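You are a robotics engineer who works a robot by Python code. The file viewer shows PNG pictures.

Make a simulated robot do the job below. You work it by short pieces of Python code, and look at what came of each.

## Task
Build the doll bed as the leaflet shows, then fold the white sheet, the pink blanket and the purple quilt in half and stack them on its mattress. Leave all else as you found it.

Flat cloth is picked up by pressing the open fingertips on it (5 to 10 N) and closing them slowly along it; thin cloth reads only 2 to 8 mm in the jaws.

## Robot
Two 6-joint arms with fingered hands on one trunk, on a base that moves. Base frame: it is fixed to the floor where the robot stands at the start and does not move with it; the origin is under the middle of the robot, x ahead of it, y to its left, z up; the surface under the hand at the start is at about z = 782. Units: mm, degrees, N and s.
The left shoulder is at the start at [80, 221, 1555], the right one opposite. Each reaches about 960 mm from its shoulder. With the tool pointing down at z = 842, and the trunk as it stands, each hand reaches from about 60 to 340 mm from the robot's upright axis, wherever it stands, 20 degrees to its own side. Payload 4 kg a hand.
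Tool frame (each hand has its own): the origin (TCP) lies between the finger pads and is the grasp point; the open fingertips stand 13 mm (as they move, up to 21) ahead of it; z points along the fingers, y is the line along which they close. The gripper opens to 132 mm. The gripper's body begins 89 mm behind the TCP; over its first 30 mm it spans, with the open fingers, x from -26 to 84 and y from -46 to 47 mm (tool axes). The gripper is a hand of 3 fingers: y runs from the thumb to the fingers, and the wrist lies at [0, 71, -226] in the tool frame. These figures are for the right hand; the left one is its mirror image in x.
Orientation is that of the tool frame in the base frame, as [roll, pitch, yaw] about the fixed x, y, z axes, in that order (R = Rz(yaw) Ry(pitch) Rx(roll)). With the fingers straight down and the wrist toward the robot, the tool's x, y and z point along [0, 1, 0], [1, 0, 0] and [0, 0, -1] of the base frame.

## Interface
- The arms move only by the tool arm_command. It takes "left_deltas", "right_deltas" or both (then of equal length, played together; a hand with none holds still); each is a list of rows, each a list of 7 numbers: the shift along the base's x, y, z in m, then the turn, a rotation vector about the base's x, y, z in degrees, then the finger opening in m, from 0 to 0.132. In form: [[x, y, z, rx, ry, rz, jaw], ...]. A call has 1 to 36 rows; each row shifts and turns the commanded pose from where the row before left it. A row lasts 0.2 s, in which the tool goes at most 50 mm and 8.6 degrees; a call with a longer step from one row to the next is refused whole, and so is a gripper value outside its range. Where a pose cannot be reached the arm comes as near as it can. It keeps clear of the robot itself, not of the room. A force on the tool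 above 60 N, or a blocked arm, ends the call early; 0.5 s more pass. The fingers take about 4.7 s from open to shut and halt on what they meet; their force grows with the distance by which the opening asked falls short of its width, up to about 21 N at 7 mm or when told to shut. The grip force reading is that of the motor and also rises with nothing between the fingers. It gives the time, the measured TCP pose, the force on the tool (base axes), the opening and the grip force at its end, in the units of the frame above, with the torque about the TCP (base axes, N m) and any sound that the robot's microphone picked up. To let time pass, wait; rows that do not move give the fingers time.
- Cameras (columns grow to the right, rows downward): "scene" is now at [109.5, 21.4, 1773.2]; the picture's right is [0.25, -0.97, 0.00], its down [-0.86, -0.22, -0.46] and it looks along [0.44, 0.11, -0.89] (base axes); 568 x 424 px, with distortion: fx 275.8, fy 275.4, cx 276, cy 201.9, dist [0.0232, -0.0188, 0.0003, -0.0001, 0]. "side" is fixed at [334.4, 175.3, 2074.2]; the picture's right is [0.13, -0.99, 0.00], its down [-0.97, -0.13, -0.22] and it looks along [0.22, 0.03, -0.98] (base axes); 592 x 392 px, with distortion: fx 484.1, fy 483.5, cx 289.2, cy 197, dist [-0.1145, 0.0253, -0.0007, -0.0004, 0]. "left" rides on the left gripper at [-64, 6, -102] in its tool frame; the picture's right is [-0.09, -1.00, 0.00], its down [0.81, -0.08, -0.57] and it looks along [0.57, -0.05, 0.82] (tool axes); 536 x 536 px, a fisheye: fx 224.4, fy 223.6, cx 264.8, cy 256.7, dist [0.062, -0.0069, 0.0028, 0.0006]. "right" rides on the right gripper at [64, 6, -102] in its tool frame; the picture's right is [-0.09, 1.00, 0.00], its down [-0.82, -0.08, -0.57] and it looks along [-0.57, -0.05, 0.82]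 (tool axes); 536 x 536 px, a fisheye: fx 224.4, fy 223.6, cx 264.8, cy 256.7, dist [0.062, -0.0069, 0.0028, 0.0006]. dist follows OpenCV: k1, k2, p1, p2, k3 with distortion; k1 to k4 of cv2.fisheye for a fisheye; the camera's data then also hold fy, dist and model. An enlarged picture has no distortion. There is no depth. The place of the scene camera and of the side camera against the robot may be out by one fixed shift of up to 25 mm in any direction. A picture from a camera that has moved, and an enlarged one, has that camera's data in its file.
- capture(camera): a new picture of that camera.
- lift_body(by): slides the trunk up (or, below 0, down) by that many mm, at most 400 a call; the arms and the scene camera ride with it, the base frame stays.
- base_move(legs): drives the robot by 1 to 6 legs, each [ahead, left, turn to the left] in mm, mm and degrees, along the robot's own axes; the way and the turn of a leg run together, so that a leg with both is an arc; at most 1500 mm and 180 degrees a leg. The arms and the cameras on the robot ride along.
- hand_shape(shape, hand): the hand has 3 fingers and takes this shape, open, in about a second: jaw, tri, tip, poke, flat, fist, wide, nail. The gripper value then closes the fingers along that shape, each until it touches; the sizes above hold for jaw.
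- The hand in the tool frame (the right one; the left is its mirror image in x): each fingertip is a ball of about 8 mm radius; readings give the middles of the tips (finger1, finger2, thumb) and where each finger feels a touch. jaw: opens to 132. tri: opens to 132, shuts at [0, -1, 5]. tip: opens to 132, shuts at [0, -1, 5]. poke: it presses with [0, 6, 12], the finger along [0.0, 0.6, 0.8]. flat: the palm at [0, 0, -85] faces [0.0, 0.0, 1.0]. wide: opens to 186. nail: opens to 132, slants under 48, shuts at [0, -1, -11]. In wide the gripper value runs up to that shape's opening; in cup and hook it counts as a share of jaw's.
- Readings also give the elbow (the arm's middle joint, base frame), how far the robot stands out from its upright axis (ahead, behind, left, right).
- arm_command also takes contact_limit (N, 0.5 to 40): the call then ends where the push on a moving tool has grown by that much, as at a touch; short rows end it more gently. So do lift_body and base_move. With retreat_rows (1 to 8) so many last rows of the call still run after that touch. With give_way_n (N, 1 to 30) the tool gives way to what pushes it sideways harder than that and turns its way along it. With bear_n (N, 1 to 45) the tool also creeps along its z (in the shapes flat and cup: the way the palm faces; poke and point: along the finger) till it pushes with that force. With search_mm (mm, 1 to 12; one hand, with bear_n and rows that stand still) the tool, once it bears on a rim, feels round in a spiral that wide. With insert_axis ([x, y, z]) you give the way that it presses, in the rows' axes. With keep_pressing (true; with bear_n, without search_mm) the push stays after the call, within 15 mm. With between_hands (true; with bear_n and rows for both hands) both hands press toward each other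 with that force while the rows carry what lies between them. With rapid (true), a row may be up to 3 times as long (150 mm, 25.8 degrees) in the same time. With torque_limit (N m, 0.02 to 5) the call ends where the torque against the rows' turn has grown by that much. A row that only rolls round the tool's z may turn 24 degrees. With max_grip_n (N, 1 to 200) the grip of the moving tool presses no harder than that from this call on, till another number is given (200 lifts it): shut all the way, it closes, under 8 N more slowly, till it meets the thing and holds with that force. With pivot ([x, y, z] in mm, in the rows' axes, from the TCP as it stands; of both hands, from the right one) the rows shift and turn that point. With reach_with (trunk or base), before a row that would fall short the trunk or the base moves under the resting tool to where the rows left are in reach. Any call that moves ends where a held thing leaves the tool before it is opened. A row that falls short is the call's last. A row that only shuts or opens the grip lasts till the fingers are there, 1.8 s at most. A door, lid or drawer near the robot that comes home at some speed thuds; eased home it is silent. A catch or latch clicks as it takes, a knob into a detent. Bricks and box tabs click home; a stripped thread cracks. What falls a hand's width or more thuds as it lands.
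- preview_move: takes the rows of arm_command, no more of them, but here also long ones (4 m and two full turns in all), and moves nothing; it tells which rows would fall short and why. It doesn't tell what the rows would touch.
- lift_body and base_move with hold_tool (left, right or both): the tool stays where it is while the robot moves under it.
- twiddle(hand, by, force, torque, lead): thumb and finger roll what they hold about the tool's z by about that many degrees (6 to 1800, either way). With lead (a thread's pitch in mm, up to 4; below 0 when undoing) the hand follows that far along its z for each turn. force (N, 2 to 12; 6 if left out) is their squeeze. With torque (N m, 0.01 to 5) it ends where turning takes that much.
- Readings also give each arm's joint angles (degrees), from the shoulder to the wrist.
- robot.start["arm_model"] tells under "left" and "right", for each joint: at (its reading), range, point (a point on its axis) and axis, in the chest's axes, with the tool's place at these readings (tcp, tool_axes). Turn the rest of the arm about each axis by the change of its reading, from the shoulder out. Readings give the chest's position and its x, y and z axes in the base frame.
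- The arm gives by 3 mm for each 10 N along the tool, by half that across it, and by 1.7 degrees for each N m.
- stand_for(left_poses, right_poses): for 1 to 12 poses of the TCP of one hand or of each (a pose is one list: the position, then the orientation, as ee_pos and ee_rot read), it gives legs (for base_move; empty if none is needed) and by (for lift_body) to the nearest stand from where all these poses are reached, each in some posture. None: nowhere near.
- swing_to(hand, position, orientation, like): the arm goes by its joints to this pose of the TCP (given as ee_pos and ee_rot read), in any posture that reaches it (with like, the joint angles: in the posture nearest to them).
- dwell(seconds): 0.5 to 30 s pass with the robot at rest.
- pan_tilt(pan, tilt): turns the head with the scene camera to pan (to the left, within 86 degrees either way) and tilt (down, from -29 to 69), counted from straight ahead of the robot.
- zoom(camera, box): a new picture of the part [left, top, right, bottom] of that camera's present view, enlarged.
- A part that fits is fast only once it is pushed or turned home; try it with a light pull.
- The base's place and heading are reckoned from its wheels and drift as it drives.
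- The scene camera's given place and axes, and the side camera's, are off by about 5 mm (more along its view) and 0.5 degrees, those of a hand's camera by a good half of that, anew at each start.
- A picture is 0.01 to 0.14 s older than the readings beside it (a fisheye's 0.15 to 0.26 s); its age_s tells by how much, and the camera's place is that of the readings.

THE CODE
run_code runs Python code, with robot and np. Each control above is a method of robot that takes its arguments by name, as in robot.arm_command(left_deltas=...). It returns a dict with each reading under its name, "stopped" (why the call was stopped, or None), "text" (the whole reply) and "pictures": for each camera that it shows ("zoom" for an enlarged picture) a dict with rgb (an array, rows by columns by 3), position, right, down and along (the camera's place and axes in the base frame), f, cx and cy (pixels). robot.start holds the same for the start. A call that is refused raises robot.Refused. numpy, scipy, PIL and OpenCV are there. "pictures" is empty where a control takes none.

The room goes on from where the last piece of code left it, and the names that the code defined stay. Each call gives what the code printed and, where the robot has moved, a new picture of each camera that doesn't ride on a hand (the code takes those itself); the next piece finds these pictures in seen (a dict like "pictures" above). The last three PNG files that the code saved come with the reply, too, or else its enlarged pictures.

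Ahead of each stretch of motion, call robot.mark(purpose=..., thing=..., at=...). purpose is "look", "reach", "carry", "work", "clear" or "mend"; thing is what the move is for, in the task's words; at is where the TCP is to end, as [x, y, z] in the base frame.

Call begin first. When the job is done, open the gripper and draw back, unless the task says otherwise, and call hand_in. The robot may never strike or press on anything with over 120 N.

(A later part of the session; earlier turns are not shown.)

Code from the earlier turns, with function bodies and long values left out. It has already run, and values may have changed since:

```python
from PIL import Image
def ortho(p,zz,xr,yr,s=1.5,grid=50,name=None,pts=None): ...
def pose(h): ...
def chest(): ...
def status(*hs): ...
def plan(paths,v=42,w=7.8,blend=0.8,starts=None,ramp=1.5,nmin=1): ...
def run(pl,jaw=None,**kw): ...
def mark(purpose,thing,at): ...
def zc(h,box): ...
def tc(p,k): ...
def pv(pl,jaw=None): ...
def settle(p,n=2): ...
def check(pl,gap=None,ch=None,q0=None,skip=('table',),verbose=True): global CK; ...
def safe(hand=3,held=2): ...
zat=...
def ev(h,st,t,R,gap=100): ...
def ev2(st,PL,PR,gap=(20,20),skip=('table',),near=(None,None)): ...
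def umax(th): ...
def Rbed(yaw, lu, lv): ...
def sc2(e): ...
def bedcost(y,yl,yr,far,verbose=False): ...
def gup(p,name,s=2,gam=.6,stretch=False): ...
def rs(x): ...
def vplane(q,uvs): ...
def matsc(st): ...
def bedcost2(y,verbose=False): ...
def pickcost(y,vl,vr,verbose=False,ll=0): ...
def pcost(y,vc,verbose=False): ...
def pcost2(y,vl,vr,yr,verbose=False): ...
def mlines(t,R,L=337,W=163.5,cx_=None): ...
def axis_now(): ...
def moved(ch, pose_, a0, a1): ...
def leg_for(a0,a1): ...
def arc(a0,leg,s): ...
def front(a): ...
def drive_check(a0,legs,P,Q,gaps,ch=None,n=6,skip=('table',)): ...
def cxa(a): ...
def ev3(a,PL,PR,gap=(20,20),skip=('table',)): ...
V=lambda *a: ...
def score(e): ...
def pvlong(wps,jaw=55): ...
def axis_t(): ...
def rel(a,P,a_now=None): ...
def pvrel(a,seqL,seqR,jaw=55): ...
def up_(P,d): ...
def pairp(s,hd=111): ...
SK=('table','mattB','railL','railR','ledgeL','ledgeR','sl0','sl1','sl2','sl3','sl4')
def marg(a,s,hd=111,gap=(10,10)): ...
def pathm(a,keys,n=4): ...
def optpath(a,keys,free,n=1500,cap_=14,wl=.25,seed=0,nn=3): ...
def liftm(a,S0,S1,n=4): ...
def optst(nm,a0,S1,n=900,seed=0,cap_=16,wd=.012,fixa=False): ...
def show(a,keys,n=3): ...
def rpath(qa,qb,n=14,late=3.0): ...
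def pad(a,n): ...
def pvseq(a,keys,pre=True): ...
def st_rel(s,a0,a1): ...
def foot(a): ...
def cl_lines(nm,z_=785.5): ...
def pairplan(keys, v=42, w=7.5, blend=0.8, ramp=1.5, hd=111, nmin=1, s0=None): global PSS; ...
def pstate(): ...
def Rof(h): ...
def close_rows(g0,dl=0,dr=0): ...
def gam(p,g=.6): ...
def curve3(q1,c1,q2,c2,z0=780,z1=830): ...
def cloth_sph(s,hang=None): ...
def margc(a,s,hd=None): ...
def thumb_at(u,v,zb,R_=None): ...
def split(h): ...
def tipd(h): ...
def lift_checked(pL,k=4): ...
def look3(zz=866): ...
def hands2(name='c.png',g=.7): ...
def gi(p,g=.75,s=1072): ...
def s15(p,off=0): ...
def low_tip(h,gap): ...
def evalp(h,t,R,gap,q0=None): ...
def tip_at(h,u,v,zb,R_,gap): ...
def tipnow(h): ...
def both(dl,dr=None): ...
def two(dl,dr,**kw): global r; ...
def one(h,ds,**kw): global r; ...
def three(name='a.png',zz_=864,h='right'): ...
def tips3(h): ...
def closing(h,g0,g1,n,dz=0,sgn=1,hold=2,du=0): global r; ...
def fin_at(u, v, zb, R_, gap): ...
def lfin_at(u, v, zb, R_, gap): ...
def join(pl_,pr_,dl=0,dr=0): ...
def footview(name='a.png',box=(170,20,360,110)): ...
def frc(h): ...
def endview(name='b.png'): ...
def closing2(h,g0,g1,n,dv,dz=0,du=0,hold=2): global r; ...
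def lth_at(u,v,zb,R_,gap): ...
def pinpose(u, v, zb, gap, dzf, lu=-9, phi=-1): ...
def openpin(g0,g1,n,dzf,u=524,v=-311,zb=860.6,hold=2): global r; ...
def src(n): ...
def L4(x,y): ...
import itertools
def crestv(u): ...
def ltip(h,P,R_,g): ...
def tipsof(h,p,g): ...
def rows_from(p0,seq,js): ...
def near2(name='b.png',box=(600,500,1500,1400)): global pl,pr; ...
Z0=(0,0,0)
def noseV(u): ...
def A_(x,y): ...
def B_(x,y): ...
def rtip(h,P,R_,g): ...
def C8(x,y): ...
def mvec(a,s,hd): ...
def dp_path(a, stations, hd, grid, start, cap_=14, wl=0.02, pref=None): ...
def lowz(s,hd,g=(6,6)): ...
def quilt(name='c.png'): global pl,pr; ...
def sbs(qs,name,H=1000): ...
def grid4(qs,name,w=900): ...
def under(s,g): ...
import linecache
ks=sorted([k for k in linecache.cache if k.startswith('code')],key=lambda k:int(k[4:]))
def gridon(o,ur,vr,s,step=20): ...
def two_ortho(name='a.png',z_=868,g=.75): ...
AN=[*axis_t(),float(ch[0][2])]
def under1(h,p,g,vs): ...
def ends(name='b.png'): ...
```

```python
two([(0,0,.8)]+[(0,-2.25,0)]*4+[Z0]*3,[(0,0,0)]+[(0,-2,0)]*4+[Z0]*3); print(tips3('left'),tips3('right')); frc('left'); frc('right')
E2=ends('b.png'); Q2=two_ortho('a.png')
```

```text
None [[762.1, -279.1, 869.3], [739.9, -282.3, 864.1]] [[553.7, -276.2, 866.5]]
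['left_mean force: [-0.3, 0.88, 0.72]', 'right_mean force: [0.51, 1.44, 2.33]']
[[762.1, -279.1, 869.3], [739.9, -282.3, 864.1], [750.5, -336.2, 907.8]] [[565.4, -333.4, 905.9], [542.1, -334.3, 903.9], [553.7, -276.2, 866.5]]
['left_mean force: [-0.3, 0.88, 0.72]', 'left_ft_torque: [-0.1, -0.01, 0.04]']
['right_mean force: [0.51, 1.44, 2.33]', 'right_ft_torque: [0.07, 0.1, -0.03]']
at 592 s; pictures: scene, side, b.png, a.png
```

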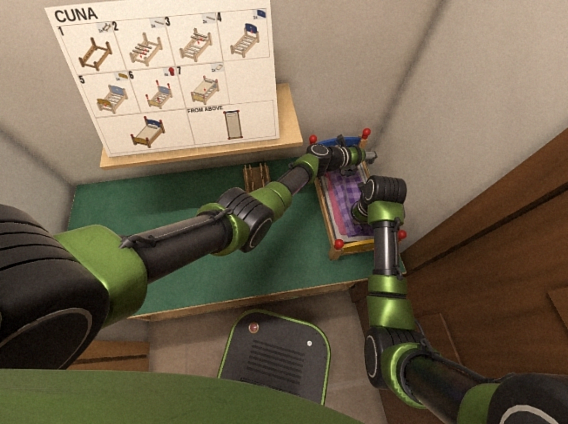

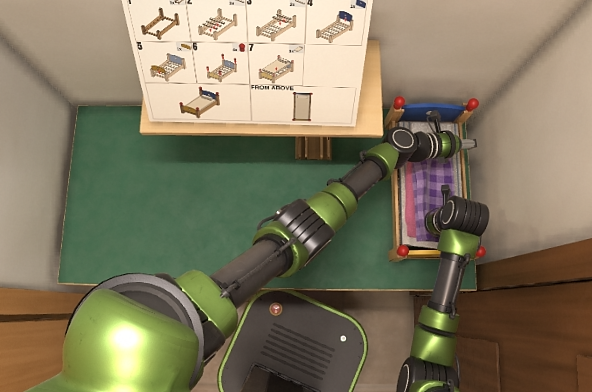

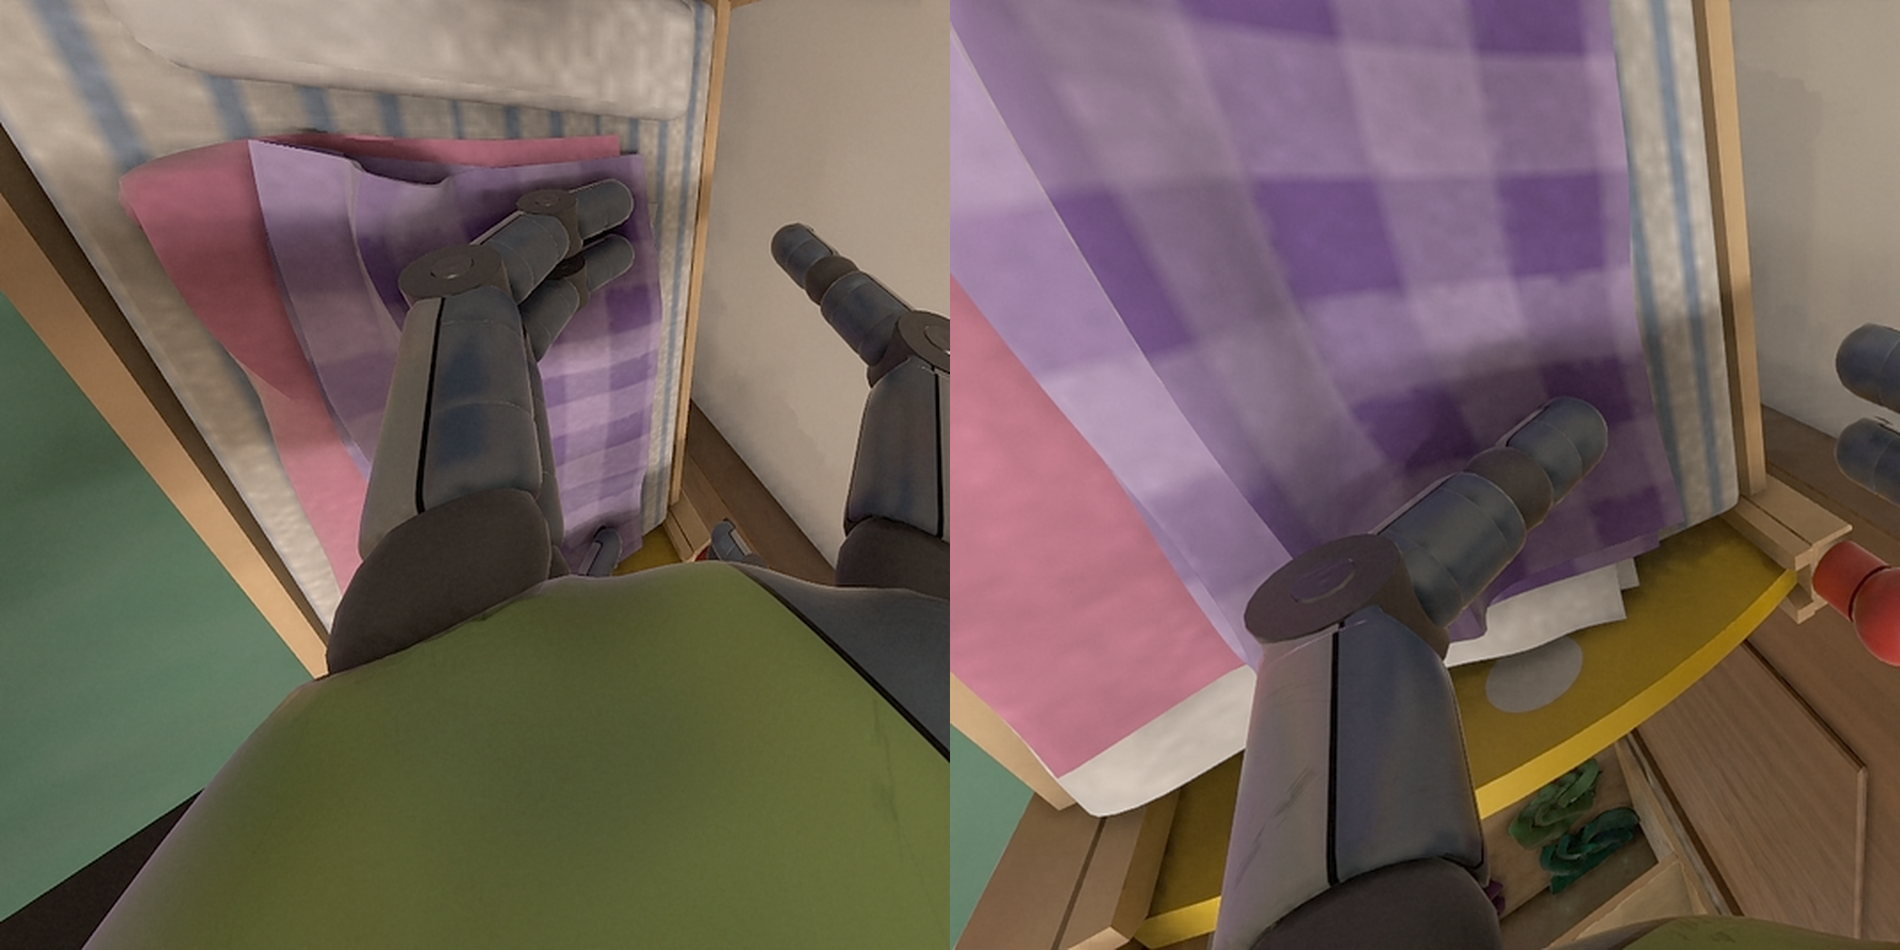

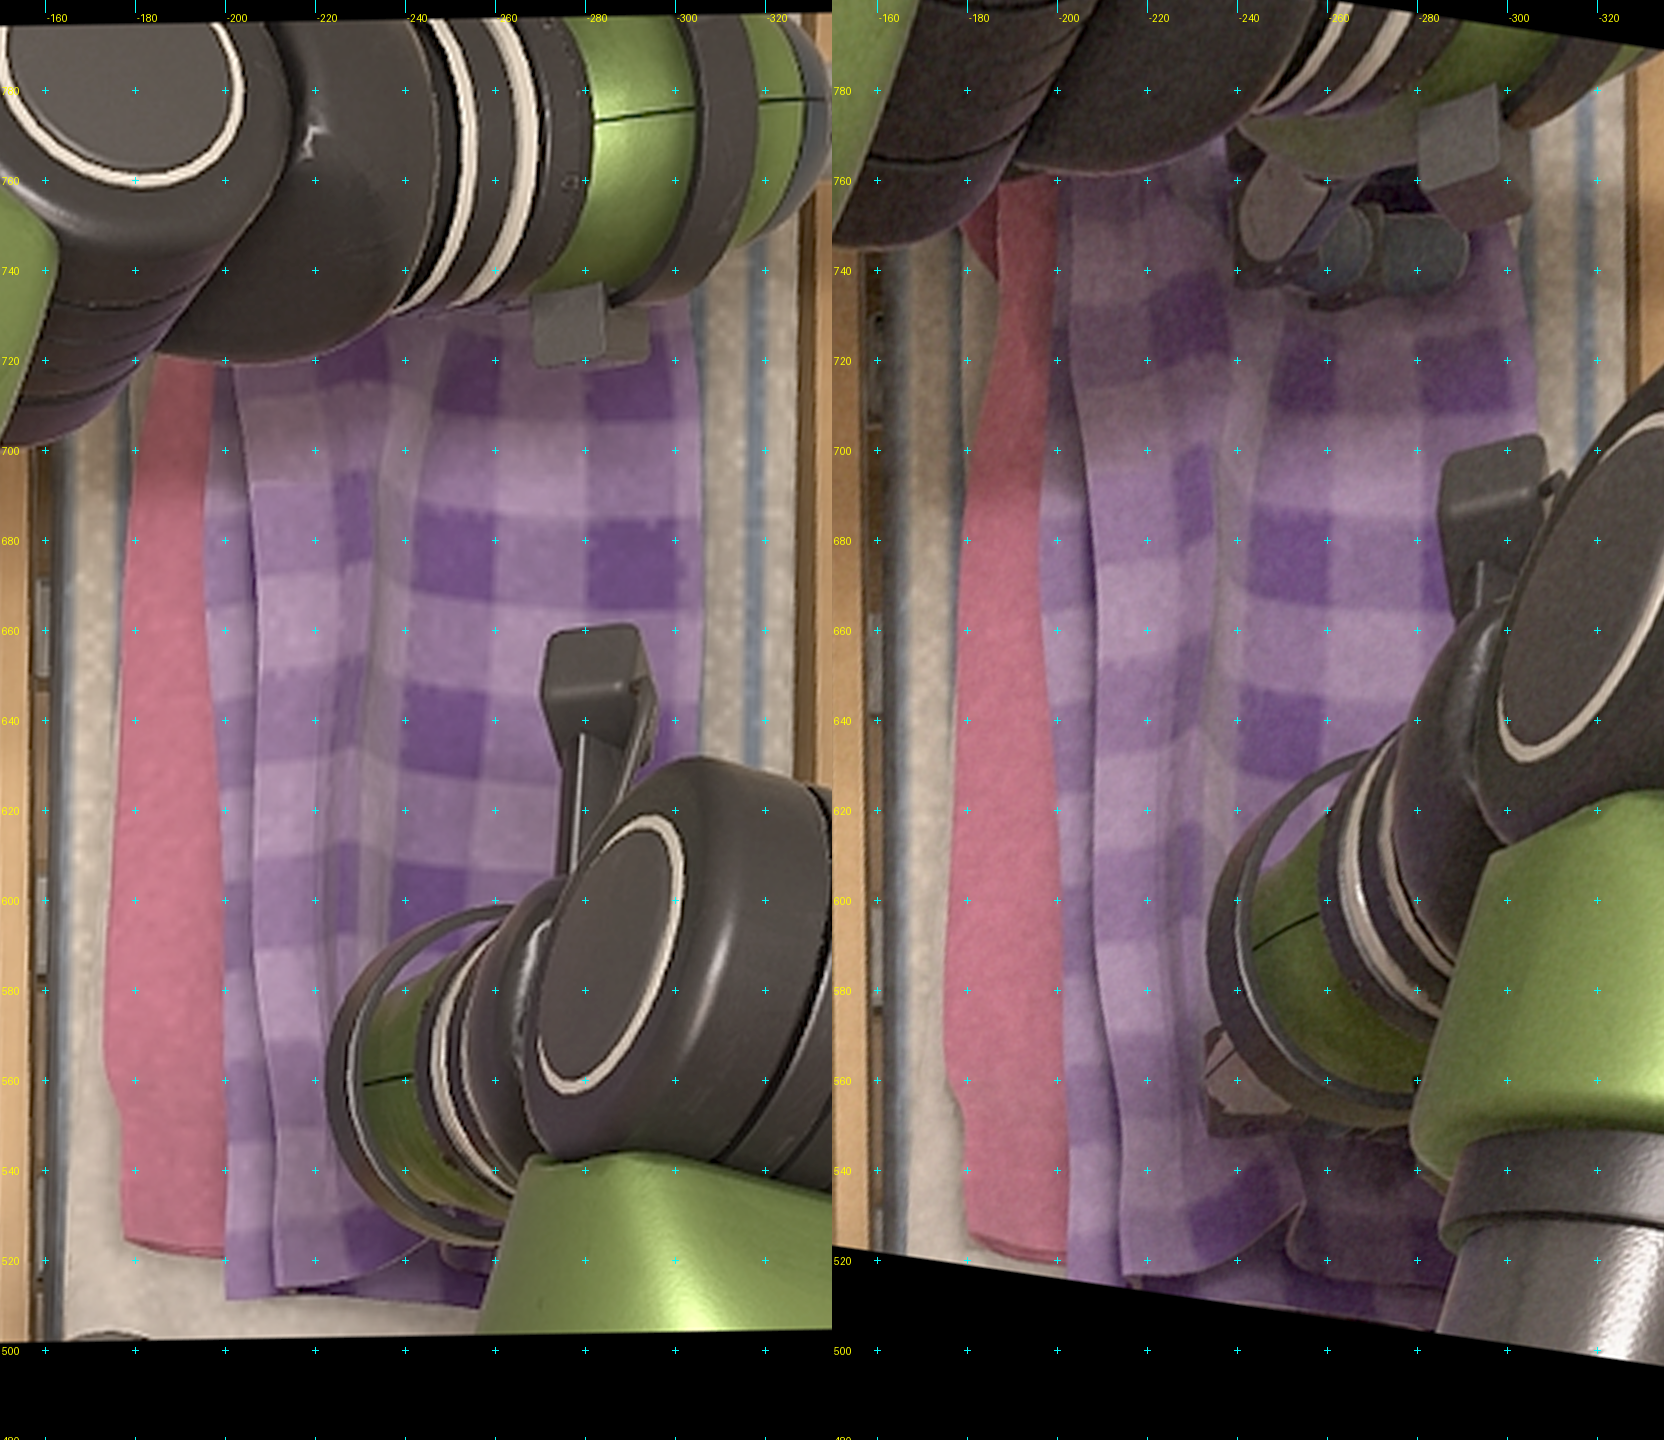

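```python
def pairo(ur,vr,z_,s,name,wS=36,wC=25):
    c=V(np.mean(ur),np.mean(vr),z_); zz=zat('side',c,wS); zs=zat('scene',c,wC); qs=(tc(zz,'S'),tc(zs,'C')); ims=[]
    for q in qs:
        o=ortho(q,z_,ur,vr,s=s,grid=0); o=Image.fromarray((255*(np.array(o)/255.)**.75).astype(np.uint8)); ims.append(gridon(o,ur,vr,s,10))
    return ims,qs
i1,q1=pairo((620,740),(-250,-180),868,7,'x',40,26); i2,q2=pairo((505,625),(-250,-180),868,7,'x',40,26)
W=Image.new('RGB',(490*4,840)); [W.paste(m,(490*i,0)) for i,m in enumerate(i1+i2)]; W.save('a.png')
print([q['position'].round(0) for q in q1])
z2=zc('right',[0,20,220,300]); z1=zc('left',[0,170,200,420]); sbs([{'rgb':np.array(gi(z1,.7))},{'rgb':np.array(gi(z2,.7))}],'b.png',950)
```

```text
[array([ 347.,  119., 2073.]), array([ 244.,   56., 1697.])]
[((1072, 1072, 3), (950, 950)), ((1072, 1072, 3), (950, 950))]
at 592 s; pictures: a.png, b.png
```

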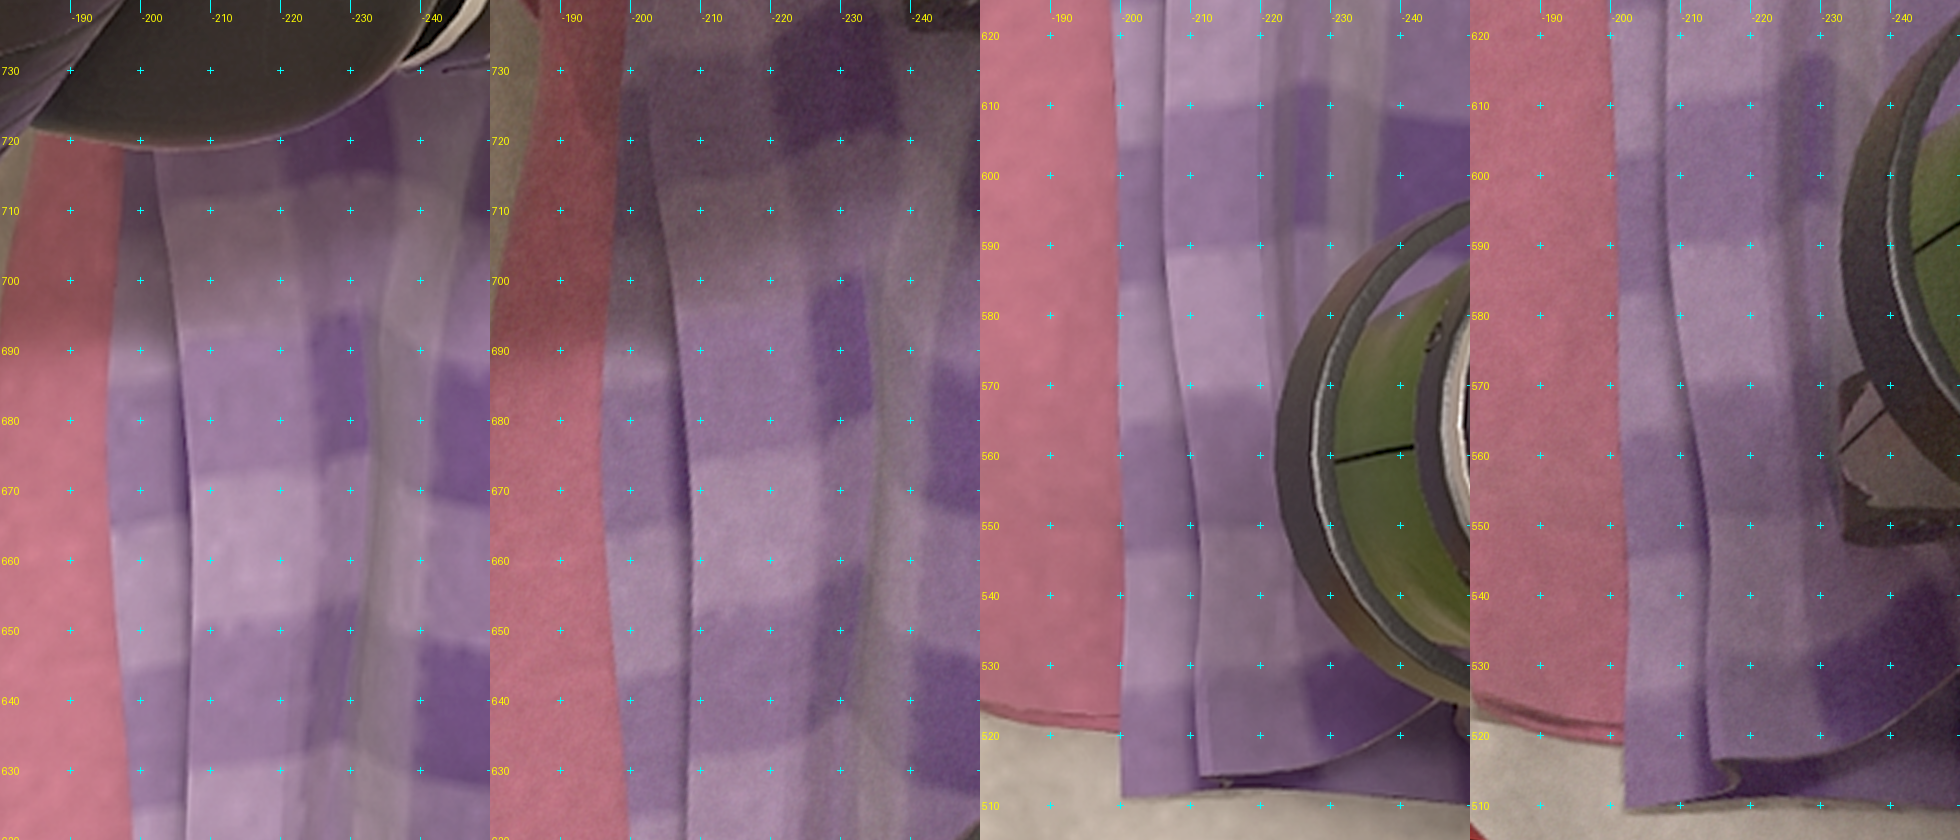

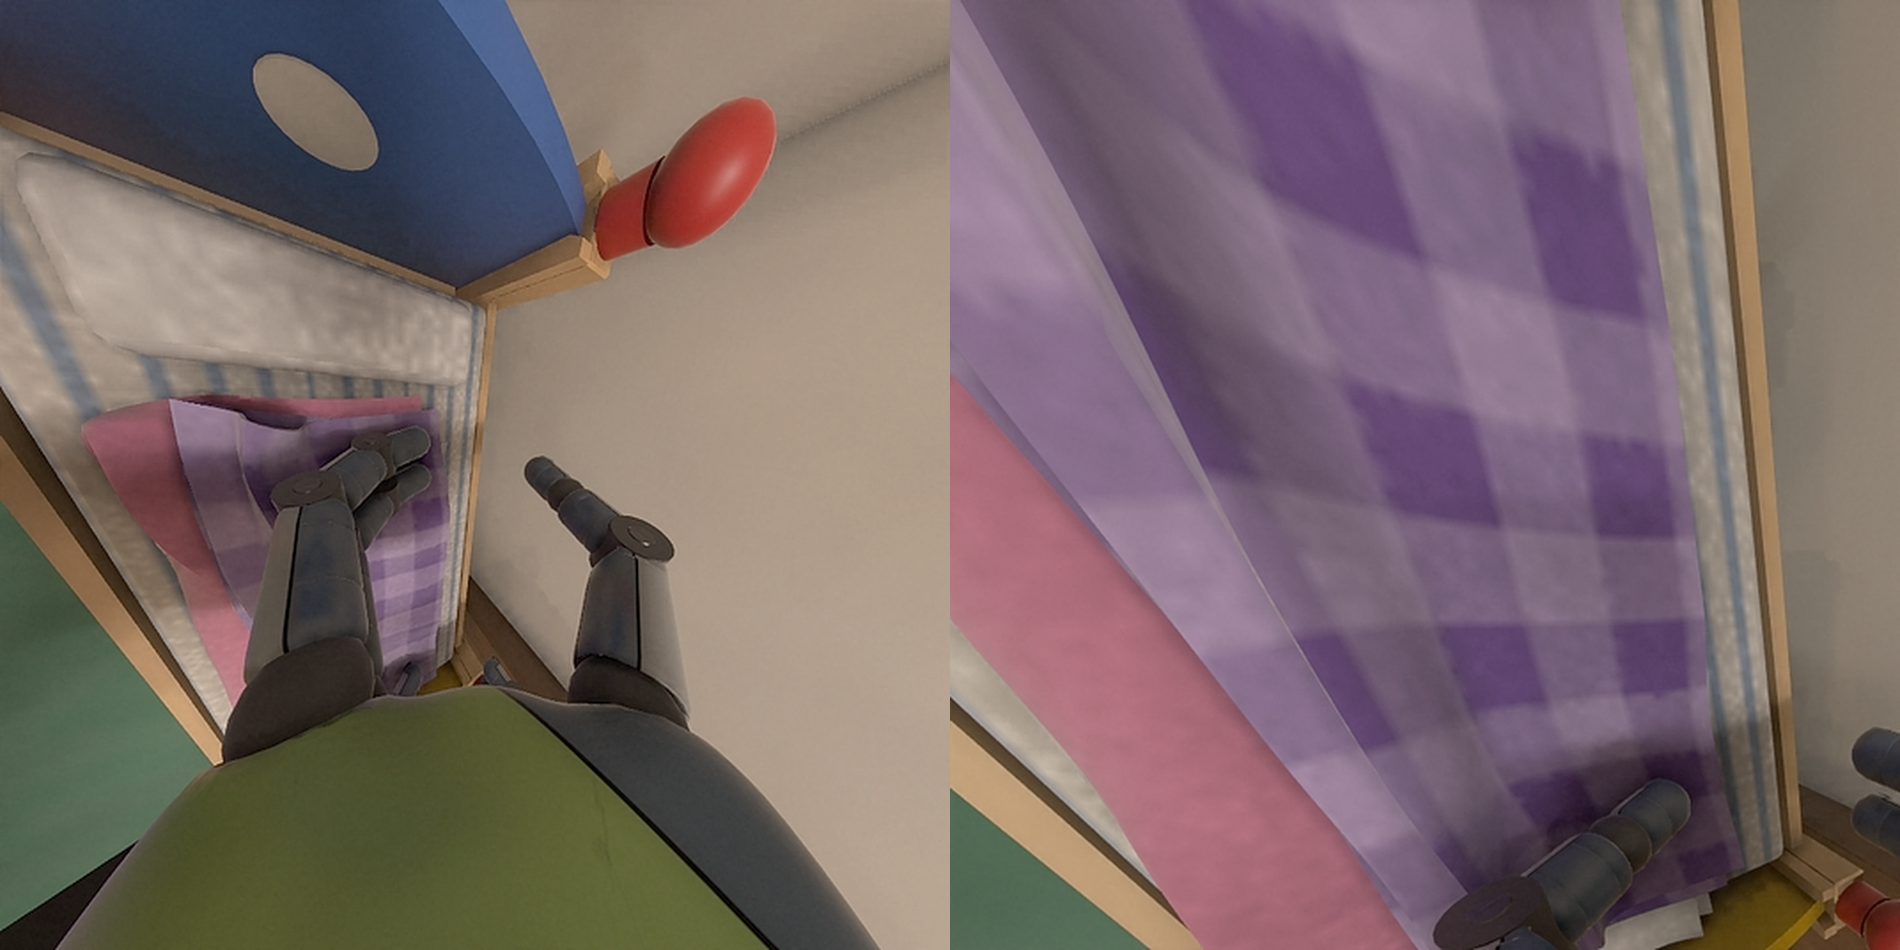

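```python
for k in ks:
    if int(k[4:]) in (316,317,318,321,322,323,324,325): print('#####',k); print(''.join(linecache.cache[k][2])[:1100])
print('----- upright postures')
for uL,uR in ((705,538),(720,545)):
  for luL,luR in ((6,2),(10,2),(14,4),(19,6)):
    for lvL,lvR in ((-3,-3),(-3,3)):
        o=[]
        for vc,g in ((-240,42),(-226,72)):
            RL_=Rbed(90,luL,lvL); RR_=Rbed(-90,luR,lvR)
            e=ev3(AN,(V(uL,vc,880),RL_),(V(uR,vc,880),RR_),(g,g),SK); o.append(e and (e[0][:6],e[1][:6],e[2]))
        print(uL,uR,luL,luR,lvL,lvR,o)
```

```text
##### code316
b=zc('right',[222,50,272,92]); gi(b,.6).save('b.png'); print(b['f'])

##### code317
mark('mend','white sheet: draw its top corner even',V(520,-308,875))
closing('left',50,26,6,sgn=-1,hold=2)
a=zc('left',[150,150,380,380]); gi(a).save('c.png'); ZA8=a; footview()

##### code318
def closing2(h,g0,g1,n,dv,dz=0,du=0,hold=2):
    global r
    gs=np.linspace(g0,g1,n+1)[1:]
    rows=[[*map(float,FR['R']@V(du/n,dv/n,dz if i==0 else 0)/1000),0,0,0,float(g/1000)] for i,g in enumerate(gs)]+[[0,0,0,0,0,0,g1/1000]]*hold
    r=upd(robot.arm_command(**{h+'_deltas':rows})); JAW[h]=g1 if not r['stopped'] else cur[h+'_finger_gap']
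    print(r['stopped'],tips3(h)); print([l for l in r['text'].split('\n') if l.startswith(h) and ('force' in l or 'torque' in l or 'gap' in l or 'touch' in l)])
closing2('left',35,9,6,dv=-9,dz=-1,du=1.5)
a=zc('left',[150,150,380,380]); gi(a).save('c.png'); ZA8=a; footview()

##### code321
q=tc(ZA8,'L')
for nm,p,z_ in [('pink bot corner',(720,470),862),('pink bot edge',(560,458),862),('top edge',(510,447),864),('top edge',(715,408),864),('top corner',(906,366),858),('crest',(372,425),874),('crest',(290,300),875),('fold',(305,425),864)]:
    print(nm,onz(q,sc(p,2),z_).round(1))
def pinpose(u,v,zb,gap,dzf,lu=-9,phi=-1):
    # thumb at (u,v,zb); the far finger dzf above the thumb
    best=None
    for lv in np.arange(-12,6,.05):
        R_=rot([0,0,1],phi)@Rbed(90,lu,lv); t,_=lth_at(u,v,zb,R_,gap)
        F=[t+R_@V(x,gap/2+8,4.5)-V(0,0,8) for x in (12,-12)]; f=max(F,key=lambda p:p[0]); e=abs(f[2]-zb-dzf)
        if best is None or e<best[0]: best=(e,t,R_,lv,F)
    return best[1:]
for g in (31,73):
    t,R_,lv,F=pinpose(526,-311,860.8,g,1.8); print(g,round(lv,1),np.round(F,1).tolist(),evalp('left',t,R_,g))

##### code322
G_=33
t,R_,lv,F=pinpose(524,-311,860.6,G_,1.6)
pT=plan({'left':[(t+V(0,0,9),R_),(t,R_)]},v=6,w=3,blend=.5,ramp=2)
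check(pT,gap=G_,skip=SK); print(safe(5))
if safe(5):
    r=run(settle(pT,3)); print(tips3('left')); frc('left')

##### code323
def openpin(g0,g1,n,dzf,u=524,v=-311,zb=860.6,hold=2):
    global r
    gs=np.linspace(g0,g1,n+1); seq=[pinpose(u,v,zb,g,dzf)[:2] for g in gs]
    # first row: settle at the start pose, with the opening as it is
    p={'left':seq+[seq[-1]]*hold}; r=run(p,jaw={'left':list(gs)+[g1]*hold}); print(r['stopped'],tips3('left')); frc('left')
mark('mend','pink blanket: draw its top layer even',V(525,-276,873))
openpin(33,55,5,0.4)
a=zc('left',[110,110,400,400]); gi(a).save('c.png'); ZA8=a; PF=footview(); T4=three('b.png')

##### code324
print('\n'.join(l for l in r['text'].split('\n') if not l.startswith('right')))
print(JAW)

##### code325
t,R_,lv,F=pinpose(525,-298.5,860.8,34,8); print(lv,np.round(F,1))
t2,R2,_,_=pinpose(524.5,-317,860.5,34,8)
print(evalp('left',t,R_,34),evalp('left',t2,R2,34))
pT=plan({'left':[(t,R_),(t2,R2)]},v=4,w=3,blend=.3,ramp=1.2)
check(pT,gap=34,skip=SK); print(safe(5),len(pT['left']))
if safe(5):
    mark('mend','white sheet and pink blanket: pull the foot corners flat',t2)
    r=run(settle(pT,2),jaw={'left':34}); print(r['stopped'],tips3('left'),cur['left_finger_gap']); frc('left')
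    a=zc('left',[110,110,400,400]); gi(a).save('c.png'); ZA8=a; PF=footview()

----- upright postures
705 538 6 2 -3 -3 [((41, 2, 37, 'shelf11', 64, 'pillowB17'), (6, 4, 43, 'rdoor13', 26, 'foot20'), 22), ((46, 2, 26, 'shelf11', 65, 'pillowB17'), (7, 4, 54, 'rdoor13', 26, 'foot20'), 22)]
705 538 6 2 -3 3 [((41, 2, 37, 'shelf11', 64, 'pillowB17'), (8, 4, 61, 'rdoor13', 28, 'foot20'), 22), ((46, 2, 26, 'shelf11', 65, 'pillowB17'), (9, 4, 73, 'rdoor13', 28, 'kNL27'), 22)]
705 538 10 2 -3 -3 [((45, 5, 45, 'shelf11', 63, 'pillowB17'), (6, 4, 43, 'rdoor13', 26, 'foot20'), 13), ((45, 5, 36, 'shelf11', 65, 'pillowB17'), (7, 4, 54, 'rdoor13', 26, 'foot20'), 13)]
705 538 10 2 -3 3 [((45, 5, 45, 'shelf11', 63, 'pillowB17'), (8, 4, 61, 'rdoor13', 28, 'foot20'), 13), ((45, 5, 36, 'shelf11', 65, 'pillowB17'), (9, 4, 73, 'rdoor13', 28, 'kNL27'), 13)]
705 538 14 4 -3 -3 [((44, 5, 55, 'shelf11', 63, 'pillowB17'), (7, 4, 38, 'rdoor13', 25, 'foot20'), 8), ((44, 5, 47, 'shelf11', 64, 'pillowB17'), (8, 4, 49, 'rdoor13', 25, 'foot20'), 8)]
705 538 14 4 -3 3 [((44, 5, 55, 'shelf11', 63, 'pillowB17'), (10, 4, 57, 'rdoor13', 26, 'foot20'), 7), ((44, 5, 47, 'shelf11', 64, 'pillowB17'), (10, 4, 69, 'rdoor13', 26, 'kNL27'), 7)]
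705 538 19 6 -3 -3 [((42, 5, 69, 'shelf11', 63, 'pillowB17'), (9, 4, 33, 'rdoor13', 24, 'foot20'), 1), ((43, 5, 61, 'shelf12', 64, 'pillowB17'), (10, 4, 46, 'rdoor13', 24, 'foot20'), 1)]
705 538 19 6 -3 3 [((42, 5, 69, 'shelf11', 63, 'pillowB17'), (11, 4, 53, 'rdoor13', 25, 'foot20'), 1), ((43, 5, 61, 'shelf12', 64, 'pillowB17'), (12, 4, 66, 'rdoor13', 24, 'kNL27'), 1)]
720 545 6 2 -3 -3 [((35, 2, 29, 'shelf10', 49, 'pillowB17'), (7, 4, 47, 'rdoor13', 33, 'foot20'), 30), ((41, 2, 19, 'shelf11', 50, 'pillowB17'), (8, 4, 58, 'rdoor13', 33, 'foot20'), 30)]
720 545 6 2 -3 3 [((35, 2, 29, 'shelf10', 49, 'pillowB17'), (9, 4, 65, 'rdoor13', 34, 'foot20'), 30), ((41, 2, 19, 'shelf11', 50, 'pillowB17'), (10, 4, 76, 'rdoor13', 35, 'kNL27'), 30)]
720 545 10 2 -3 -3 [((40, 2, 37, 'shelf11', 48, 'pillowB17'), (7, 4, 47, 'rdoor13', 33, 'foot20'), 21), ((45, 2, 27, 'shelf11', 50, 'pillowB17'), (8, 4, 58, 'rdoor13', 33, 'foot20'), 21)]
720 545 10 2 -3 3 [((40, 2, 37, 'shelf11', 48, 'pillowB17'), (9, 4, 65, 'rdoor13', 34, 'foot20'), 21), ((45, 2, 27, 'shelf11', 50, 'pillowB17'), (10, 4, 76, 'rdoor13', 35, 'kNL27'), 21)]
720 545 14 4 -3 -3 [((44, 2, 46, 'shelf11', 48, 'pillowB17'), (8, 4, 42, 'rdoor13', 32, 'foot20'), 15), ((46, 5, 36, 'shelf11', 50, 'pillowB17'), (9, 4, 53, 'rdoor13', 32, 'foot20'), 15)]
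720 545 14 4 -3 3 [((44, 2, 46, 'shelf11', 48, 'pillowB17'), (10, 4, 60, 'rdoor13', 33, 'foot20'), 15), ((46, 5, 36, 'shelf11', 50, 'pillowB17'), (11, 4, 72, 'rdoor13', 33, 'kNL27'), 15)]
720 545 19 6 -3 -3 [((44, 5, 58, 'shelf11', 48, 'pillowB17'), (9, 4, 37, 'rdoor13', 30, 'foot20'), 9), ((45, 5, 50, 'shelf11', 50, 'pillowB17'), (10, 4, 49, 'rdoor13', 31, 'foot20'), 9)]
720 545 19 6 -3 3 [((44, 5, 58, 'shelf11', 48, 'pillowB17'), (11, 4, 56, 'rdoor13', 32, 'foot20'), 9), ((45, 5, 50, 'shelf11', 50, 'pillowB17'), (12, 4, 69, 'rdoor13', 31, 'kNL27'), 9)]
at 592 s; pictures: none, as the robot has not moved
```

```python
gP=15
(tl,Rl),(tr,Rr)=pose('left'),pose('right')
def hov(u,v,zb,R_): return (V(u,v,zb+8)-R_@V(0,0,4.5),R_)
RLp=Rbed(91,6,0); RRp=Rbed(-88.5,2,0)
HL=hov(706,-206,901,RLp); HR=hov(536,-213,901,RRp)
up={'left':[(tl+V(0,0,dz),Rl) for dz in (4,10)],'right':[(tr+V(0,0,dz),Rr) for dz in (4,10)]}
best=None
for (u1,v1,z1,lu1,lv1) in itertools.product((735,725),(-300,-285),(905,),(13,17),(24,18)):
  for (u2,v2,z2,lu2,lv2) in itertools.product((715,708),(-270,-255),(908,),(10,),(2,8)):
    wl=[(V(u1,v1,z1),Rbed(90,lu1,lv1)),(V(u2,v2,z2),Rbed(91,lu2,lv2)),HL]
    wr=[(V(540,-292,912),Rbed(-90,8,24)),(V(533,-258,914),Rbed(-89,5,9)),HR]
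    p=plan({'left':wl,'right':wr},v=20,w=6,starts={h:up[h][-1] for h in up},ramp=1.2); PA={h:up[h]+p[h] for h in p}
    check(PA,40,skip=SK,verbose=False); sc_=min(CK['left'][0]+10,CK['left'][1],CK['left'][2],CK['right'][1],CK['right'][2],CK['aa']+4)
    if best is None or sc_>best[0]: best=(sc_,wl,wr,dict(CK),(u1,v1,z1,lu1,lv1,u2,v2,z2,lu2,lv2))
print(best[0],best[3],best[4])
p=plan({'left':best[1],'right':best[2]},v=20,w=6,starts={h:up[h][-1] for h in up},ramp=1.2); PA={h:up[h]+p[h] for h in p}; n=len(PA['left'])
js=[52,52]+list(np.linspace(52,gP,n-3)[1:].round())+[gP]*2; print(n,js)
check(PA,js,skip=SK); print(safe(10),pv(PA,{'left':js,'right':js}))
for i in range(n): print(under1('left',PA['left'][i],js[i],(-275,-260,-245,-230,-215,-200)),under1('right',PA['right'][i],js[i],(-275,-260,-245,-230,-215,-200)))
```

```text
6.6 {'left': (34, 6.6, 18.4, 999), 'right': (4, 61.7, 23.7, 999), 'aa': 26} (735, -300, 905, 13, 24, 715, -270, 908, 10, 2)
12 [52, 52, np.float64(47.0), np.float64(43.0), np.float64(38.0), np.float64(34.0), np.float64(29.0), np.float64(24.0), np.float64(20.0), np.float64(15.0), 15, 15]
left 12 rows; joint margin (34, 0, 2) arm (6.6, 'shelf11', 11) hand (18.4, 'pillowB17', 0) held (999,) dq 16 q end [-24.  28.  64.  26. -60. 129.]
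right 12 rows; joint margin (4, 9, 4) arm (61.7, 'rdoor13', 7) hand (23.8, 'kNR19', 4) held (999,) dq 5 q end [  -2.    6.   96.   41. -111.   80.]
  arm to arm (26, 10, 43, 20)
False True
[872, 878, 887, 900, 954, 972] [871, 880, 889, 902, 955, 973]
[878, 884, 893, 906, 960, 978] [877, 886, 895, 908, 961, 979]
[880, 886, 895, 909, 964, 984] [880, 888, 898, 911, 965, 984]
[879, 889, 899, 913, 974, 1006] [884, 891, 900, 911, 972, 994]
[881, 889, 903, 917, 985, 1017] [997, 892, 901, 913, 929, 1002]
[985, 887, 900, 914, 942, 1029] [999, 892, 901, 916, 931, 1008]
[987, 889, 899, 917, 938, 1044] [1001, 995, 897, 910, 924, 1000]
[990, 987, 893, 911, 937, 1055] [907, 1000, 898, 906, 924, 942]
[898, 990, 989, 896, 915, 944] [913, 906, 995, 899, 915, 929]
[931, 909, 900, 991, 897, 915] [936, 912, 903, 994, 900, 917]
[None, 935, 918, 900, 993, 898] [959, 933, 911, 902, 994, 901]
[None, 953, 932, 910, 904, 994] [1073, 937, 918, 900, 994, 901]
at 592 s; pictures: scene, side
```

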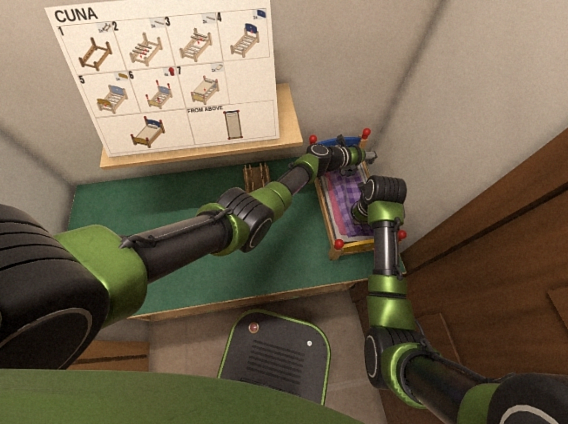

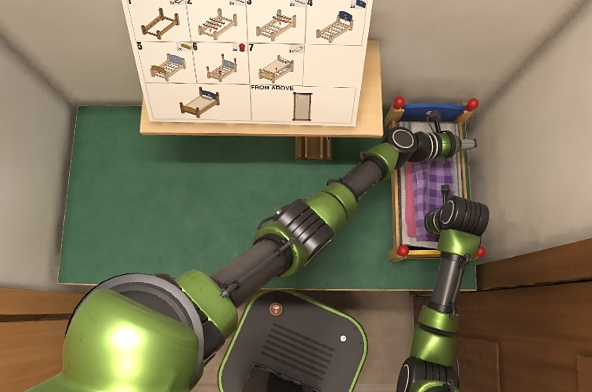

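```python
res=[]
for uL,luL,lvL,yL in itertools.product((690,700,710),(10,14,18),(-8,-4,0),(91,85)):
    RL_=Rbed(yL,luL,lvL); PL3=[hov(uL,-206,901,RL_),hov(uL,-186,882,RL_),hov(uL,-160,876,RL_),hov(uL,-160,900,RL_)]
    for uR,luR in itertools.product((530,538),(4,9,13)):
        RR_=Rbed(-88.5,luR,2); PR3=[hov(uR,-213,901,RR_),hov(uR,-190,882,RR_),hov(uR,-165,876,RR_),hov(uR,-165,900,RR_)]
        if uL==690 and yL==85 and False: continue
        es=[ev3(AN,a,b,(15,15),SK) for a,b in ((PL3[0],PR3[0]),(PL3[2],PR3[2]))]
        if any(e is None for e in es): continue
        m=(min(e[0][2] for e in es),min(e[1][4] for e in es),min(e[2] for e in es),min(e[1][0] for e in es))
        res.append((round(min(m[0],m[1]+3,m[2]+6,24)-.35*luL-.3*luR-.15*abs(lvL)-.25*abs(yL-91)+.04*(uL-690),1),m,(uL,luL,lvL,yL,uR,luR)))
res.sort(reverse=True)
for x in res[:14]: print(x)
```

```text
(9.1, (18, 17, 11, 5), (710, 18, -8, 91, 530, 4))
(8.6, (18, 24, 14, 9), (710, 18, -8, 91, 538, 9))
(8.6, (18, 17, 22, 9), (710, 18, -8, 91, 530, 9))
(8.4, (18, 17, 11, 9), (700, 18, 0, 91, 530, 9))
(8.2, (26, 17, 12, 9), (700, 18, -8, 91, 530, 9))
(8.2, (18, 22, 12, 11), (700, 18, 0, 91, 538, 13))
(8.2, (18, 15, 19, 11), (700, 18, 0, 91, 530, 13))
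(8.0, (26, 22, 13, 11), (700, 18, -8, 91, 538, 13))
(8.0, (22, 15, 18, 11), (690, 14, -8, 91, 530, 13))
(7.8, (20, 17, 11, 9), (700, 18, -4, 91, 530, 9))
(7.6, (20, 15, 19, 11), (700, 18, -4, 91, 530, 13))
(7.4, (18, 22, 22, 11), (710, 18, -8, 91, 538, 13))
(7.4, (18, 15, 30, 11), (710, 18, -8, 91, 530, 13))
(7.2, (22, 17, 10, 9), (690, 14, -8, 91, 530, 9))
at 592 s; pictures: none, as the robot has not moved
```

```python
gP=14; RLp=Rbed(91,18,-7); RRp=Rbed(-88.5,11,4)
HL=hov(704,-207,902,RLp); HR=hov(534,-213,903,RRp)
print(tipsof('left',HL,gP),tipsof('right',HR,gP))
up={'left':[(tl+V(0,0,dz),Rl) for dz in (4,11)],'right':[(tr+V(0,0,dz),Rr) for dz in (4,11)]}
best=None
for (u1,v1,z1,lu1,lv1) in itertools.product((735,),(-290,-278),(911,),(16,19),(24,18)):
  for (u2,v2,z2,lu2,lv2) in itertools.product((718,712),(-255,),(912,),(19,),(2,6)):
    wl=[(V(u1,v1,z1),Rbed(90,lu1,lv1)),(V(u2,v2,z2),Rbed(91,lu2,lv2)),HL]
    wr=[(V(542,-285,917),Rbed(-90,10,25)),(V(534,-252,917),Rbed(-89,12,12)),HR]
    p=plan({'left':wl,'right':wr},v=20,w=6,starts={h:up[h][-1] for h in up},ramp=1.2); PA={h:up[h]+p[h] for h in p}
    check(PA,36,skip=SK,verbose=False); sc_=min(CK['left'][0]+10,CK['left'][1],CK['left'][2]+5,CK['right'][1],CK['right'][2]+5,CK['aa']+6)
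    if best is None or sc_>best[0]: best=(sc_,wl,wr,dict(CK),(u1,v1,z1,lu1,lv1,u2,v2,z2,lu2,lv2))
print(best[0],best[3],best[4])
p=plan({'left':best[1],'right':best[2]},v=20,w=6,starts={h:up[h][-1] for h in up},ramp=1.2); PA={h:up[h]+p[h] for h in p}; n=len(PA['left'])
js=[52,52]+[float(x) for x in np.linspace(52,gP,n-3)[1:].round()]+[gP]*2; print(n,js)
check(PA,js,skip=SK); print(safe(10),pv(PA,{'left':js,'right':js}))
for i in range(n): print(under1('left',PA['left'][i],js[i],(-275,-260,-245,-230,-215,-200)),under1('right',PA['right'][i],js[i],(-275,-260,-245,-230,-215,-200)))
```

```text
[[692.5, -191.8, 899.6], [715.3, -192.3, 907.0], [704.1, -222.5, 900.7]] [[546.3, -227.5, 905.9], [522.7, -228.5, 901.4], [533.5, -197.5, 902.3]]
18.6 {'left': (34, 18.6, 18.4, 999), 'right': (10, 69.9, 19.6, 999), 'aa': 17} (735, -290, 911, 19, 24, 718, -255, 912, 19, 2)
12 [52, 52, 47.0, 42.0, 38.0, 33.0, 28.0, 24.0, 19.0, 14.0, 14, 14]
left 12 rows; joint margin (34, 0, 2) arm (18.6, 'shelf11', 1) hand (18.4, 'pillowB17', 0) held (999,) dq 16 q end [-30.  26.  67.  10. -57. 133.]
right 12 rows; joint margin (10, 9, 4) arm (69.9, 'rdoor13', 8) hand (20.4, 'kNL26', 11) held (999,) dq 4 q end [  -3.    0.  103.   38. -105.   74.]
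  arm to arm (17, 11, 43, 20)
True True
[872, 878, 887, 900, 954, 972] [871, 880, 889, 902, 955, 973]
[879, 885, 894, 907, 961, 979] [878, 887, 896, 909, 962, 980]
[880, 888, 896, 909, 964, 983] [881, 889, 900, 912, 965, 981]
[882, 888, 901, 911, 930, 991] [889, 893, 899, 909, 925, 983]
[992, 888, 897, 908, 925, 999] [1003, 892, 903, 913, 927, 987]
[993, 888, 897, 911, 926, 1008] [989, 897, 902, 910, 923, 989]
[993, 986, 893, 906, 921, 1019] [981, 1002, 898, 910, 922, 938]
[905, 988, 893, 903, 921, 943] [907, 1003, 906, 904, 915, 929]
[909, 903, 987, 895, 912, 930] [922, 905, 1002, 901, 910, 927]
[930, 911, 900, 989, 897, 915] [944, 918, 903, 997, 901, 916]
[950, 929, 915, 900, 990, 899] [1086, 937, 913, 903, 994, 902]
[None, 942, 919, 908, 904, 913] [1087, 953, 921, 902, 995, 902]
at 592 s; pictures: scene, side
```

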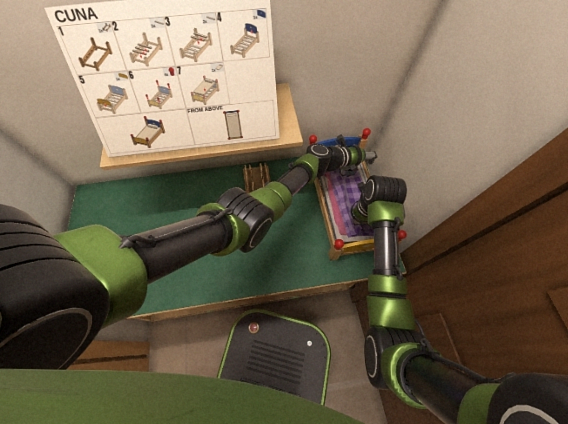

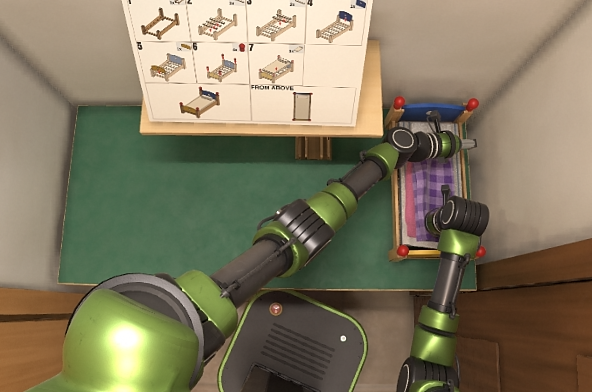

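```python
wl=[(V(735,-290,914),Rbed(90,19,24)),(V(718,-255,917),Rbed(91,19,2)),HL]; wr=best[2]
p=plan({'left':wl,'right':wr},v=18,w=5,starts={h:up[h][-1] for h in up},ramp=1.2); PA={h:up[h]+p[h] for h in p}; n=len(PA['left'])
js=[52,52]+[float(x) for x in np.linspace(52,gP,n-3)[1:].round()]+[gP]*2
check(PA,js,skip=SK); ok=safe(10) and pv(PA,{'left':js,'right':js}); print(ok,n)
if ok:
    mark('reach','purple quilt',HR[0]-V(0,0,35))
    r=run(settle(PA,2),jaw={'left':js+[gP]*2,'right':js+[gP]*2}); status('left','right'); print(tips3('left'),tips3('right')); frc('left'); frc('right'); print(chest()[0])
    z1=zc('left',[150,120,390,360]); z2=zc('right',[150,120,390,360]); W=Image.new('RGB',(1900,950))
    for i,q in enumerate((z1,z2)): W.paste(gi(q,.7,950),(950*i,0))
    W.save('b.png'); Q3=two_ortho('a.png')
```

```text
left 13 rows; joint margin (34, 0, 2) arm (18.6, 'shelf11', 1) hand (18.4, 'pillowB17', 0) held (999,) dq 14 q end [-30.  26.  67.  10. -57. 133.]
right 13 rows; joint margin (10, 10, 4) arm (69.8, 'rdoor13', 9) hand (20.4, 'kNL26', 12) held (999,) dq 4 q end [  -3.    0.  103.   38. -105.   74.]
  arm to arm (17, 12, 43, 20)
True 13
["left joints allow a turn about the tool's z of: [90.0, -20.0]", "right joints allow a turn about the tool's z of: [90.0, -10.0]", 'stops so far: 1']
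t 595.7 stopped None
left [ 701.5 -207.7  914.8] yaw 90.8 zax [ 0.315  0.119 -0.942] F [ 0.4 -0.1  1.6] gap 12.4 grip 0.0 q [-31.  26.  68.   9. -58. 134.]
right [ 533.1 -213.3  914.6] yaw -88.6 zax [ 0.191 -0.073 -0.979] F [-0.2 -0.7  0.7] gap 13.9 grip 0.0 q [  -3.   -0.  104.   38. -105.   74.]
[[714.4, -193.6, 906.9], [692.0, -193.5, 899.9], [702.6, -222.3, 901.7]] [[546.1, -228.2, 905.0], [522.9, -228.8, 900.5], [533.1, -197.8, 901.9]]
['left_mean force: [0.46, 0.11, 1.57]', 'left_ft_torque: [0.03, 0.12, 0.02]']
['right_mean force: [-0.09, -0.52, 0.73]', 'right_ft_torque: [0.1, -0.03, 0.03]']
[ 147.88591008   93.0801093  1474.7       ]
at 596 s; pictures: scene, side, b.png, a.png
```

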